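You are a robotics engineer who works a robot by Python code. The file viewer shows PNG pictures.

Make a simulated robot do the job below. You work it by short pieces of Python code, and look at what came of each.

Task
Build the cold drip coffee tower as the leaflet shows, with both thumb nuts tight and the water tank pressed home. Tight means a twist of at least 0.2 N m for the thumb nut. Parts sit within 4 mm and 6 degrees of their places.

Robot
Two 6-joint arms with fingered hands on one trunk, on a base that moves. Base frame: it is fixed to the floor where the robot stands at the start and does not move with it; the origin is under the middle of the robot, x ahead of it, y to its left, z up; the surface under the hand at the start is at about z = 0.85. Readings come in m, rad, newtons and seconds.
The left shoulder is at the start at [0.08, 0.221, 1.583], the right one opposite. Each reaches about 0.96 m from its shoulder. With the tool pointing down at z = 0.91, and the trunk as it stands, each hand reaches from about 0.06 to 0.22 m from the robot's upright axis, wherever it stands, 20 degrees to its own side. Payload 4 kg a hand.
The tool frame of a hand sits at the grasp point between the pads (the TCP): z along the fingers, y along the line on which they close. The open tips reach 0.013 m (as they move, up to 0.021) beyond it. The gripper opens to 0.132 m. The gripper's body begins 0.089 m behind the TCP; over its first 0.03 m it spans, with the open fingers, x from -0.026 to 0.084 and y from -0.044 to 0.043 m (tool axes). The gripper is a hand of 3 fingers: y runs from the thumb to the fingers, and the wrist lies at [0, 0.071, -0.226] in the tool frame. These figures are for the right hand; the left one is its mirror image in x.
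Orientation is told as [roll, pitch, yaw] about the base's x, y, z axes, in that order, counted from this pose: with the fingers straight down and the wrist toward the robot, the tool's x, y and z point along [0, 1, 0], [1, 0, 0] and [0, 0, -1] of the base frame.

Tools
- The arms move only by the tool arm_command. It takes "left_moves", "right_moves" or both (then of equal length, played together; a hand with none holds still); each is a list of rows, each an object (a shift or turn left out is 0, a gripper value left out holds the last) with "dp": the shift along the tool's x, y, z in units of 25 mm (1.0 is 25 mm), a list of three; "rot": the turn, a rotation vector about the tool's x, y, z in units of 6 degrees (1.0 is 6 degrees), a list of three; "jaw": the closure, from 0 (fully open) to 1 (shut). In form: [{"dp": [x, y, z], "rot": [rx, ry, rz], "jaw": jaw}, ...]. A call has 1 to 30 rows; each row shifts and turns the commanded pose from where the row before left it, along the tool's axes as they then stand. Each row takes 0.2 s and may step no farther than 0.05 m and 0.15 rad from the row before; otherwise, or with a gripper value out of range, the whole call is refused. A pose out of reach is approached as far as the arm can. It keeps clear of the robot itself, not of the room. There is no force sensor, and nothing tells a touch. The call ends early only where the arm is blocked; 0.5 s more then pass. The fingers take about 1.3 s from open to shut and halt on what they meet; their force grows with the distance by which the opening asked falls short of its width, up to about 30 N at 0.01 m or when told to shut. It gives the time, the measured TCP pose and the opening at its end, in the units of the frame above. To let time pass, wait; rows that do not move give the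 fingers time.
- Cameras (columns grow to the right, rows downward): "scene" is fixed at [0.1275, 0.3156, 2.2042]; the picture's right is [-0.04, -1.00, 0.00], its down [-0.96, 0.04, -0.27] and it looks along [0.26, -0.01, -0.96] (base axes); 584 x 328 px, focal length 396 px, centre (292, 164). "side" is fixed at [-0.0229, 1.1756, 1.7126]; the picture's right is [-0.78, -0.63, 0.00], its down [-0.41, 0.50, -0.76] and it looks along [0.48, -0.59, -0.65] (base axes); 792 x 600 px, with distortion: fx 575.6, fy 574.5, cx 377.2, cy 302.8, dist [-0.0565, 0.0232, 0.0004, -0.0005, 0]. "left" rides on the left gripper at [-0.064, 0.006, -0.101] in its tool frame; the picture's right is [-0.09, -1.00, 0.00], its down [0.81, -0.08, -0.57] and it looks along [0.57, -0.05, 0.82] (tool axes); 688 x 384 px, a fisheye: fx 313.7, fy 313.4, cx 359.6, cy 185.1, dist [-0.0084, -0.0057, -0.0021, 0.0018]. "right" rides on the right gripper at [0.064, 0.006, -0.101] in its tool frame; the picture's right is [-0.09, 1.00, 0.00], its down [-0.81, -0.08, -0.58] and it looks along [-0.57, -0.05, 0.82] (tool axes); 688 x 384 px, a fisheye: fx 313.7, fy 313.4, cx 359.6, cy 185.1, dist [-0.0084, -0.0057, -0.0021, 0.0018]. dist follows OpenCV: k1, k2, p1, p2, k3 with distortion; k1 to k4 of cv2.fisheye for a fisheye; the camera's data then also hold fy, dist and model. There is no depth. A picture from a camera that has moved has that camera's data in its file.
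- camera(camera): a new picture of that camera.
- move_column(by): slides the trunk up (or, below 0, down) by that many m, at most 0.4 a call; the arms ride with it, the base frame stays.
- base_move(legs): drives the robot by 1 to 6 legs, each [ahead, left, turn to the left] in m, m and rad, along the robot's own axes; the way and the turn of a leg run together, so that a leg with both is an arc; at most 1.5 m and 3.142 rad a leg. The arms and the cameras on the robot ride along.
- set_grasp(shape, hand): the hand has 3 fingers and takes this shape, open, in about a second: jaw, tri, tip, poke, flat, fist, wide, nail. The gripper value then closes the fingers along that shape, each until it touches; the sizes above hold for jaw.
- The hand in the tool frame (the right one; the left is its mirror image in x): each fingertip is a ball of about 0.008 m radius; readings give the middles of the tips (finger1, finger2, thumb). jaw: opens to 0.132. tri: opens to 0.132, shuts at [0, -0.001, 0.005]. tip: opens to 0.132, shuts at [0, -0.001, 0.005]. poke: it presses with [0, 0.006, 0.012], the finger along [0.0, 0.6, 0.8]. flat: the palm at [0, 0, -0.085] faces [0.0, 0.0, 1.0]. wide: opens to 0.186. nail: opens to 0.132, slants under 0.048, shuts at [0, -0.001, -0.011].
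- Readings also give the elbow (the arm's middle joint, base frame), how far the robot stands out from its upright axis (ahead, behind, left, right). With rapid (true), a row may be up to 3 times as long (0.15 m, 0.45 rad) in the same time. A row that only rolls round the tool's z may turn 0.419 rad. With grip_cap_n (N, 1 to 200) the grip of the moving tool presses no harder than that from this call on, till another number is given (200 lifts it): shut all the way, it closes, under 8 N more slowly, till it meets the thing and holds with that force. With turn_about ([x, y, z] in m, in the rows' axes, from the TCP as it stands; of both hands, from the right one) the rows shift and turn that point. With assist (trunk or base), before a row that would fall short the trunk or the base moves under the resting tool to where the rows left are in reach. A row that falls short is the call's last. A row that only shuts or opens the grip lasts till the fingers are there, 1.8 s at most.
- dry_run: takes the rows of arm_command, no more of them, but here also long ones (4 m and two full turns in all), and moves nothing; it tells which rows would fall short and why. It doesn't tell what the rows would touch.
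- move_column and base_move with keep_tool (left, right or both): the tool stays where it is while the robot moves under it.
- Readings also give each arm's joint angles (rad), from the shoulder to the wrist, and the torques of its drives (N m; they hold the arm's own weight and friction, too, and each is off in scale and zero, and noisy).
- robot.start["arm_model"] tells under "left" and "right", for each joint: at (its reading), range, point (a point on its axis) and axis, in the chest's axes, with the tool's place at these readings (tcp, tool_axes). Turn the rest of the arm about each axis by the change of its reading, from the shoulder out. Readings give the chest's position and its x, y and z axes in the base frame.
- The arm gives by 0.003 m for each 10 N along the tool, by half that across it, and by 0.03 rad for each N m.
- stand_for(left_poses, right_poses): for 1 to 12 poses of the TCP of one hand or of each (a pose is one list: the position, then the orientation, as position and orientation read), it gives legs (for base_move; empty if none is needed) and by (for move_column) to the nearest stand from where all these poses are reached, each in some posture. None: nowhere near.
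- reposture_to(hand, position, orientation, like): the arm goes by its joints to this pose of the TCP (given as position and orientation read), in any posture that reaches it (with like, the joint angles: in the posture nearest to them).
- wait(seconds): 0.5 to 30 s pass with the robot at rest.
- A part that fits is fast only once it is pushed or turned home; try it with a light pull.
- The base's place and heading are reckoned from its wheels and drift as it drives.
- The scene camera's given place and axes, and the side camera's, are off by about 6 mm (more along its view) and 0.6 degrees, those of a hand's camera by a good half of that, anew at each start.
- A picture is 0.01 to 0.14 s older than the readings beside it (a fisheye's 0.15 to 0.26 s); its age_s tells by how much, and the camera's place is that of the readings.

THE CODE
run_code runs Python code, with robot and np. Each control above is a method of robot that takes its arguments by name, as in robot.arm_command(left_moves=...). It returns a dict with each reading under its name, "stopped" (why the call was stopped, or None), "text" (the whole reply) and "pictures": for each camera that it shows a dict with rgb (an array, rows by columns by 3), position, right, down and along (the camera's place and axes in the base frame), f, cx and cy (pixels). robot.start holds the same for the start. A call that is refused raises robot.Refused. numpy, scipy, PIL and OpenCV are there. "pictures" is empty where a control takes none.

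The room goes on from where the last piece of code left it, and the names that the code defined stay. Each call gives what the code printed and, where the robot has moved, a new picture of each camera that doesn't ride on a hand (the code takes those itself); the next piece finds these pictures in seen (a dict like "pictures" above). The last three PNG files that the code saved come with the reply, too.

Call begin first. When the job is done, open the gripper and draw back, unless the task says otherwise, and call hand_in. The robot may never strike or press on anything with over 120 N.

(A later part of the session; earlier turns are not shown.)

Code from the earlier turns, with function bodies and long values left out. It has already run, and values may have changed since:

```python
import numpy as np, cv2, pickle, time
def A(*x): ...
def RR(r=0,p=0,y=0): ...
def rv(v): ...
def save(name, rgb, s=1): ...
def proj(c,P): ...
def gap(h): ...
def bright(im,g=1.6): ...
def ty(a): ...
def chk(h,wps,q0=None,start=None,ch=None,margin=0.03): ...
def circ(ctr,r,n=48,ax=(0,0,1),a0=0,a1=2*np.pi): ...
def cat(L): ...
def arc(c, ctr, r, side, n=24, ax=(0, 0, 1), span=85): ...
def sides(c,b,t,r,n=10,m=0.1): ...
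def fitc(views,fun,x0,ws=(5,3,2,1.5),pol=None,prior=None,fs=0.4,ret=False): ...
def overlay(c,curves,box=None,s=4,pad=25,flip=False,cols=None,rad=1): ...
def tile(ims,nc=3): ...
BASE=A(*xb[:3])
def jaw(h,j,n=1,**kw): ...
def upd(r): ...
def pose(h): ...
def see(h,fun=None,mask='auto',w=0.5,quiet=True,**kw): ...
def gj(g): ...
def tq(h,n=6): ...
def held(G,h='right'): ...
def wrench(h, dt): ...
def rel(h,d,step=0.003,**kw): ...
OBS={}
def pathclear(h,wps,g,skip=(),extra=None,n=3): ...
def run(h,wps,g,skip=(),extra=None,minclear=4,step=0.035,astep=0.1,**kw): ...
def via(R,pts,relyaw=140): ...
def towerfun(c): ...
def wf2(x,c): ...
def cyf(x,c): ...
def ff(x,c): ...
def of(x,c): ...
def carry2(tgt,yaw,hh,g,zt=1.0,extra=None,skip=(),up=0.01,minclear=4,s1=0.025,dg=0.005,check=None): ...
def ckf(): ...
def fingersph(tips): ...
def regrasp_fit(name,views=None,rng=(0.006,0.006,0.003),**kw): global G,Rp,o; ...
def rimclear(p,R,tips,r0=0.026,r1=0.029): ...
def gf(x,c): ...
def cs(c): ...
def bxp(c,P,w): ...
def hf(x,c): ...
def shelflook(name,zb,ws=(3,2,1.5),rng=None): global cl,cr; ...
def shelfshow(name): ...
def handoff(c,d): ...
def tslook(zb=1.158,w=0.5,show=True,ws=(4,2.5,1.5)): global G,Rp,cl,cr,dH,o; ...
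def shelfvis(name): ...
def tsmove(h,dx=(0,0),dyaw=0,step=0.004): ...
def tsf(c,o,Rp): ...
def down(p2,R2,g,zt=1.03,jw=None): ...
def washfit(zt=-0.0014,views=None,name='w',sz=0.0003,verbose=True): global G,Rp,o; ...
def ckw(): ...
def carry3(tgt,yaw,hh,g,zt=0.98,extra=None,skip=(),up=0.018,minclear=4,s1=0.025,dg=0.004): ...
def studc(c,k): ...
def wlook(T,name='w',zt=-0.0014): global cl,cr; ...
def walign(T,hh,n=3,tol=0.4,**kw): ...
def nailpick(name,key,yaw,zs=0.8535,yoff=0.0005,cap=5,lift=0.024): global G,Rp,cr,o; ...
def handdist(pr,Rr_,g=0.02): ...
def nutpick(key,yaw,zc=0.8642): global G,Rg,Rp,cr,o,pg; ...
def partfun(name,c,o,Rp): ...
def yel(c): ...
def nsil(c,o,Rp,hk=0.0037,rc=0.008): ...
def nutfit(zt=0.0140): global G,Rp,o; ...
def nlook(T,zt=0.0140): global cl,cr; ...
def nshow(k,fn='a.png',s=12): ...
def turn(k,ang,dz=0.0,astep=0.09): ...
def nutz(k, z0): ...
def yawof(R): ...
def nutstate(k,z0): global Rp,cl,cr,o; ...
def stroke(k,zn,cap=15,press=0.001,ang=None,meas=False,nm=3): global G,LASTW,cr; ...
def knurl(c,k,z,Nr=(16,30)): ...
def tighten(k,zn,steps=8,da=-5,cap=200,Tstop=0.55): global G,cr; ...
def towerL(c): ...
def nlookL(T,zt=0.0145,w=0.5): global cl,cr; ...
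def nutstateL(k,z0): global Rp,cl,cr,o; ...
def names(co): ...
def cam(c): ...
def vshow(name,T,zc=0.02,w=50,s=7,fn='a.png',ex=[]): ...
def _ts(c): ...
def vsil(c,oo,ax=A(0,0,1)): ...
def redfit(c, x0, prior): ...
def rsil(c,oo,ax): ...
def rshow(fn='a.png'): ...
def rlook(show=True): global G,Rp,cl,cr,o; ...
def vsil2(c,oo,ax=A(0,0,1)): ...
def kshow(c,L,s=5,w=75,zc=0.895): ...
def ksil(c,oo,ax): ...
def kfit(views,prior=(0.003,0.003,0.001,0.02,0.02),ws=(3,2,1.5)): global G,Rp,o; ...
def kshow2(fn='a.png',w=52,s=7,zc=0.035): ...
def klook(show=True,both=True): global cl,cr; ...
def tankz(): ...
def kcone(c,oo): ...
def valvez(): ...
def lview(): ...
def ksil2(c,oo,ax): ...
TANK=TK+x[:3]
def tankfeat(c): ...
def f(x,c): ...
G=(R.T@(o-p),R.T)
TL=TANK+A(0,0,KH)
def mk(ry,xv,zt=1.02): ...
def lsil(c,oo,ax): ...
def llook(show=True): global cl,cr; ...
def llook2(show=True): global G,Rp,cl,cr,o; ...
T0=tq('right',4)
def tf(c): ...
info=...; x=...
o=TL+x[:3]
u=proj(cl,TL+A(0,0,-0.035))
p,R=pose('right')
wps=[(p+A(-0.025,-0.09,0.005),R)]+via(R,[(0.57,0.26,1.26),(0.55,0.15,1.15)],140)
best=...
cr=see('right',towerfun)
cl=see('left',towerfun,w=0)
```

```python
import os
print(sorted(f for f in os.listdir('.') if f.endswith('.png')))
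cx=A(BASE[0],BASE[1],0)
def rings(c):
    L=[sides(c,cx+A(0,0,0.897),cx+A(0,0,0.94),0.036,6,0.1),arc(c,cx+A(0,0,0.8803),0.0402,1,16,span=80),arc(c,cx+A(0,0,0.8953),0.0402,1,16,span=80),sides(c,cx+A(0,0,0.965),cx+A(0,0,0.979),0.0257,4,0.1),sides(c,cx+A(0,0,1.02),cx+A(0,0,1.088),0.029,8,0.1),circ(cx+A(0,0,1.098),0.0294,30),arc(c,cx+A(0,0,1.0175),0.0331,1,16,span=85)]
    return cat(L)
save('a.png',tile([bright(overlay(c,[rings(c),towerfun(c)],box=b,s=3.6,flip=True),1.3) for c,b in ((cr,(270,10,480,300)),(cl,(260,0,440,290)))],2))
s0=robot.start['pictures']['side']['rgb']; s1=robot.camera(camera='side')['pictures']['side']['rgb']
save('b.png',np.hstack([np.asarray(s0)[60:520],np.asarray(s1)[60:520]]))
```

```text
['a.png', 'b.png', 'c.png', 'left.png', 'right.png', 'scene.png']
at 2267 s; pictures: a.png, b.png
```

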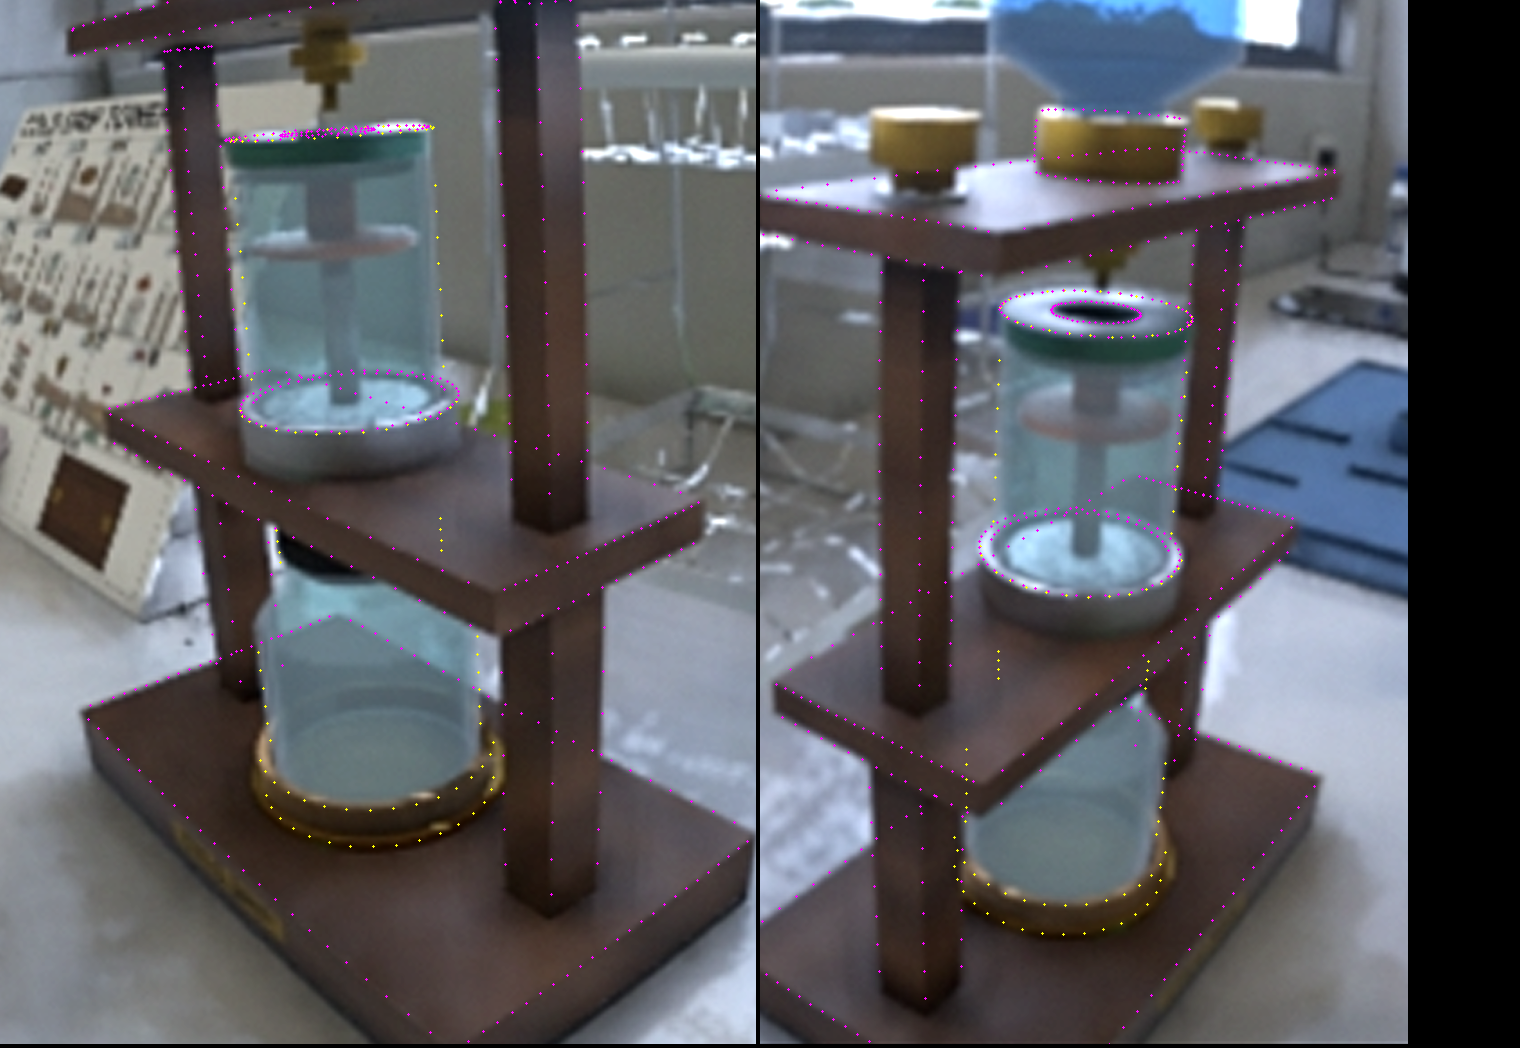

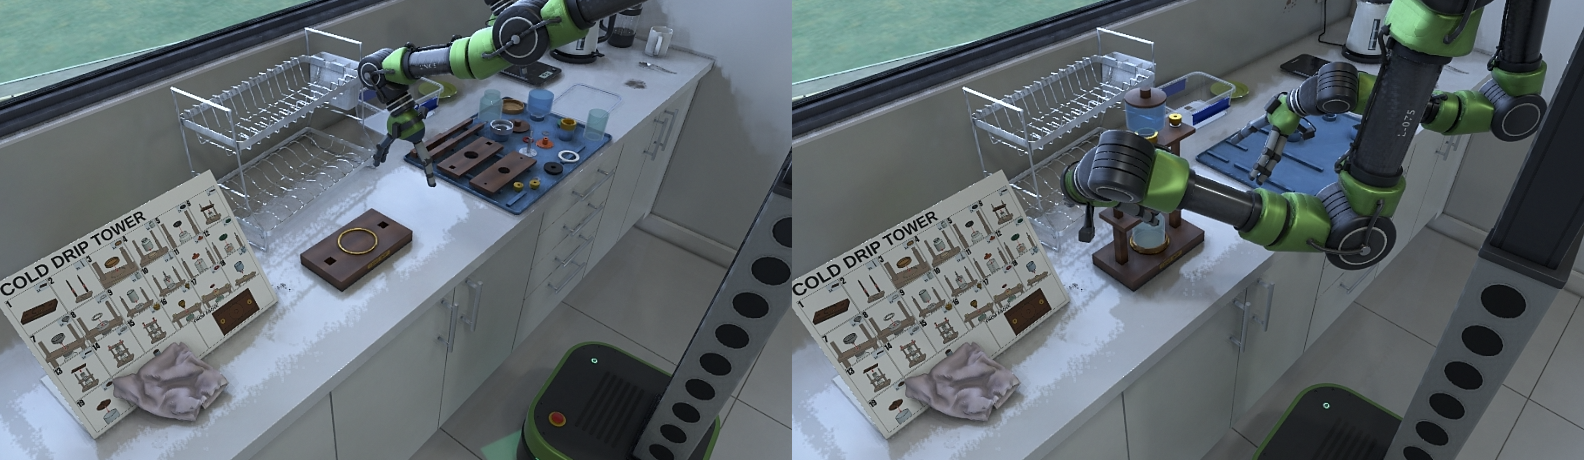

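```python
pl,Rl=pose('left'); pr_,Rr_=pose('right')
for h,p0,R0h,cands in (('left',pl,Rl,[A(-0.05,0.07,0.01),A(-0.03,0.07,0.0),A(-0.02,0.05,0)]),('right',pr_,Rr_,[A(-0.01,-0.09,0.02),A(0,-0.07,0.0)])):
    for d in cands:
        ok,q=chk(h,[(p0+d,R0h)],margin=0.02); pc_=pathclear(h,[(p0+d,R0h)],0.132); print(h,d,ok,np.round(q,2),pc_)
        if ok and pc_[0][0]>60: run(h,[(p0+d,R0h)],0.132,step=0.02); break
upd(robot.wait(seconds=3)); print(gap('left'),gap('right'),pose('left')[0],pose('right')[0])
cl=see('left',towerfun,w=0); cr=see('right',towerfun,w=0); print(cl['info'],np.round(cl['d']*1000,1),cr['info'],np.round(cr['d']*1000,1))
save('a.png',tile([bright(overlay(c,[],box=(220,0,500,384),s=2.4,flip=True),1.2) for c in (cr,cl)],2))
```

```text
left [-0.05  0.07  0.01] True [ 0.97  0.05  0.    2.   -2.32  1.57 -0.08] [(124.1, 'tsT', 'finger'), (139.5, 'nutL', 'finger'), (143.2, 'postL', 'finger')]
plan True [ 0.97  0.05  0.    2.   -2.32  1.57 -0.08] [(124.1, 'tsT', 'finger'), (139.5, 'nutL', 'finger'), (143.2, 'postL', 'finger')]
right [-0.01 -0.09  0.02] True [-0.34 -0.47  0.    2.27 -0.4  -0.96 -1.77] [(133.9, 'tsT', 'finger'), (137.3, 'msT', 'finger'), (139.7, 'postR', 'finger')]
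plan True [-0.34 -0.47  0.    2.27 -0.4  -0.96 -1.77] [(133.9, 'tsT', 'finger'), (137.3, 'msT', 'finger'), (139.7, 'postR', 'finger')]
0.1321 0.1314 [0.4835 0.7098 1.148 ] [0.4896 0.1801 1.0903]
(0.34, 442, 689) [ 0.7 -0.5 -0.7  1.9  0.8  0.9] (0.29, 482, 729) [-0.1 -0.1  0.5 -0.3 -2.6  1.8]
at 2273 s; pictures: scene, side, a.png
```

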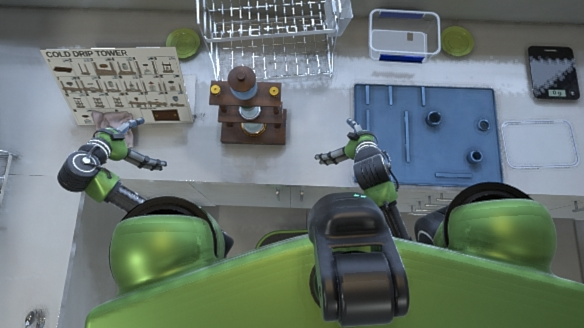

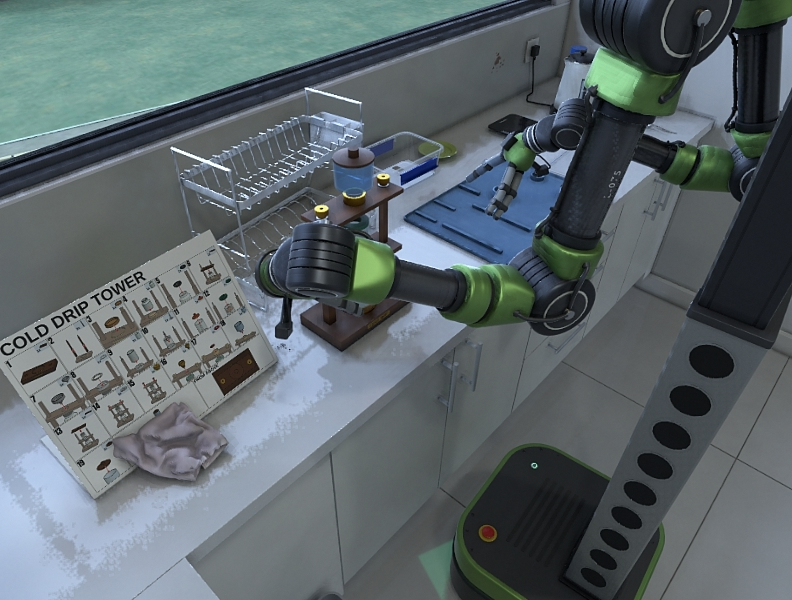

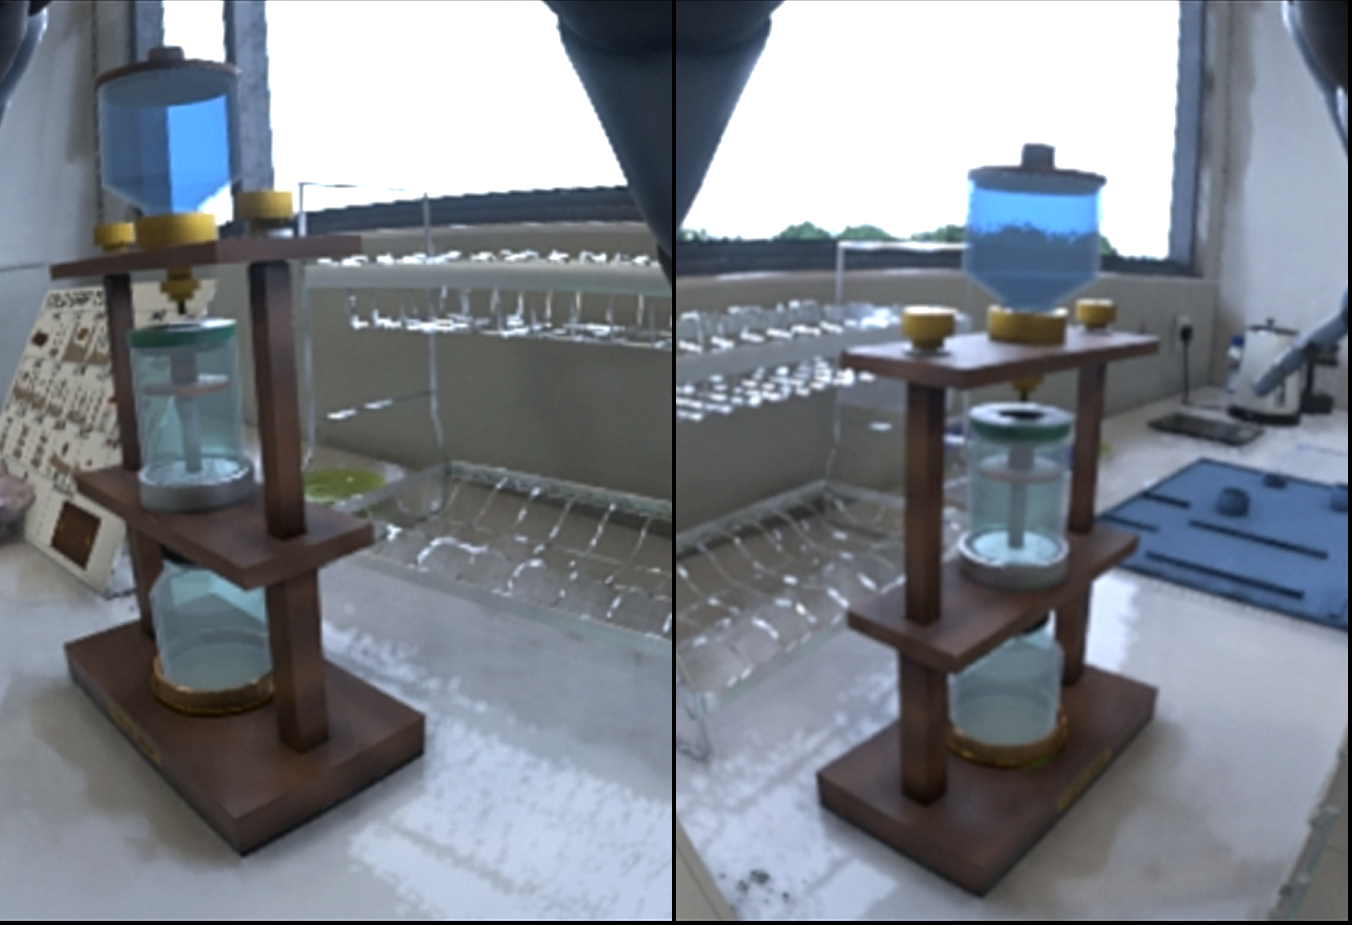

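Request:
hand_in()

```text
Handed in.
```

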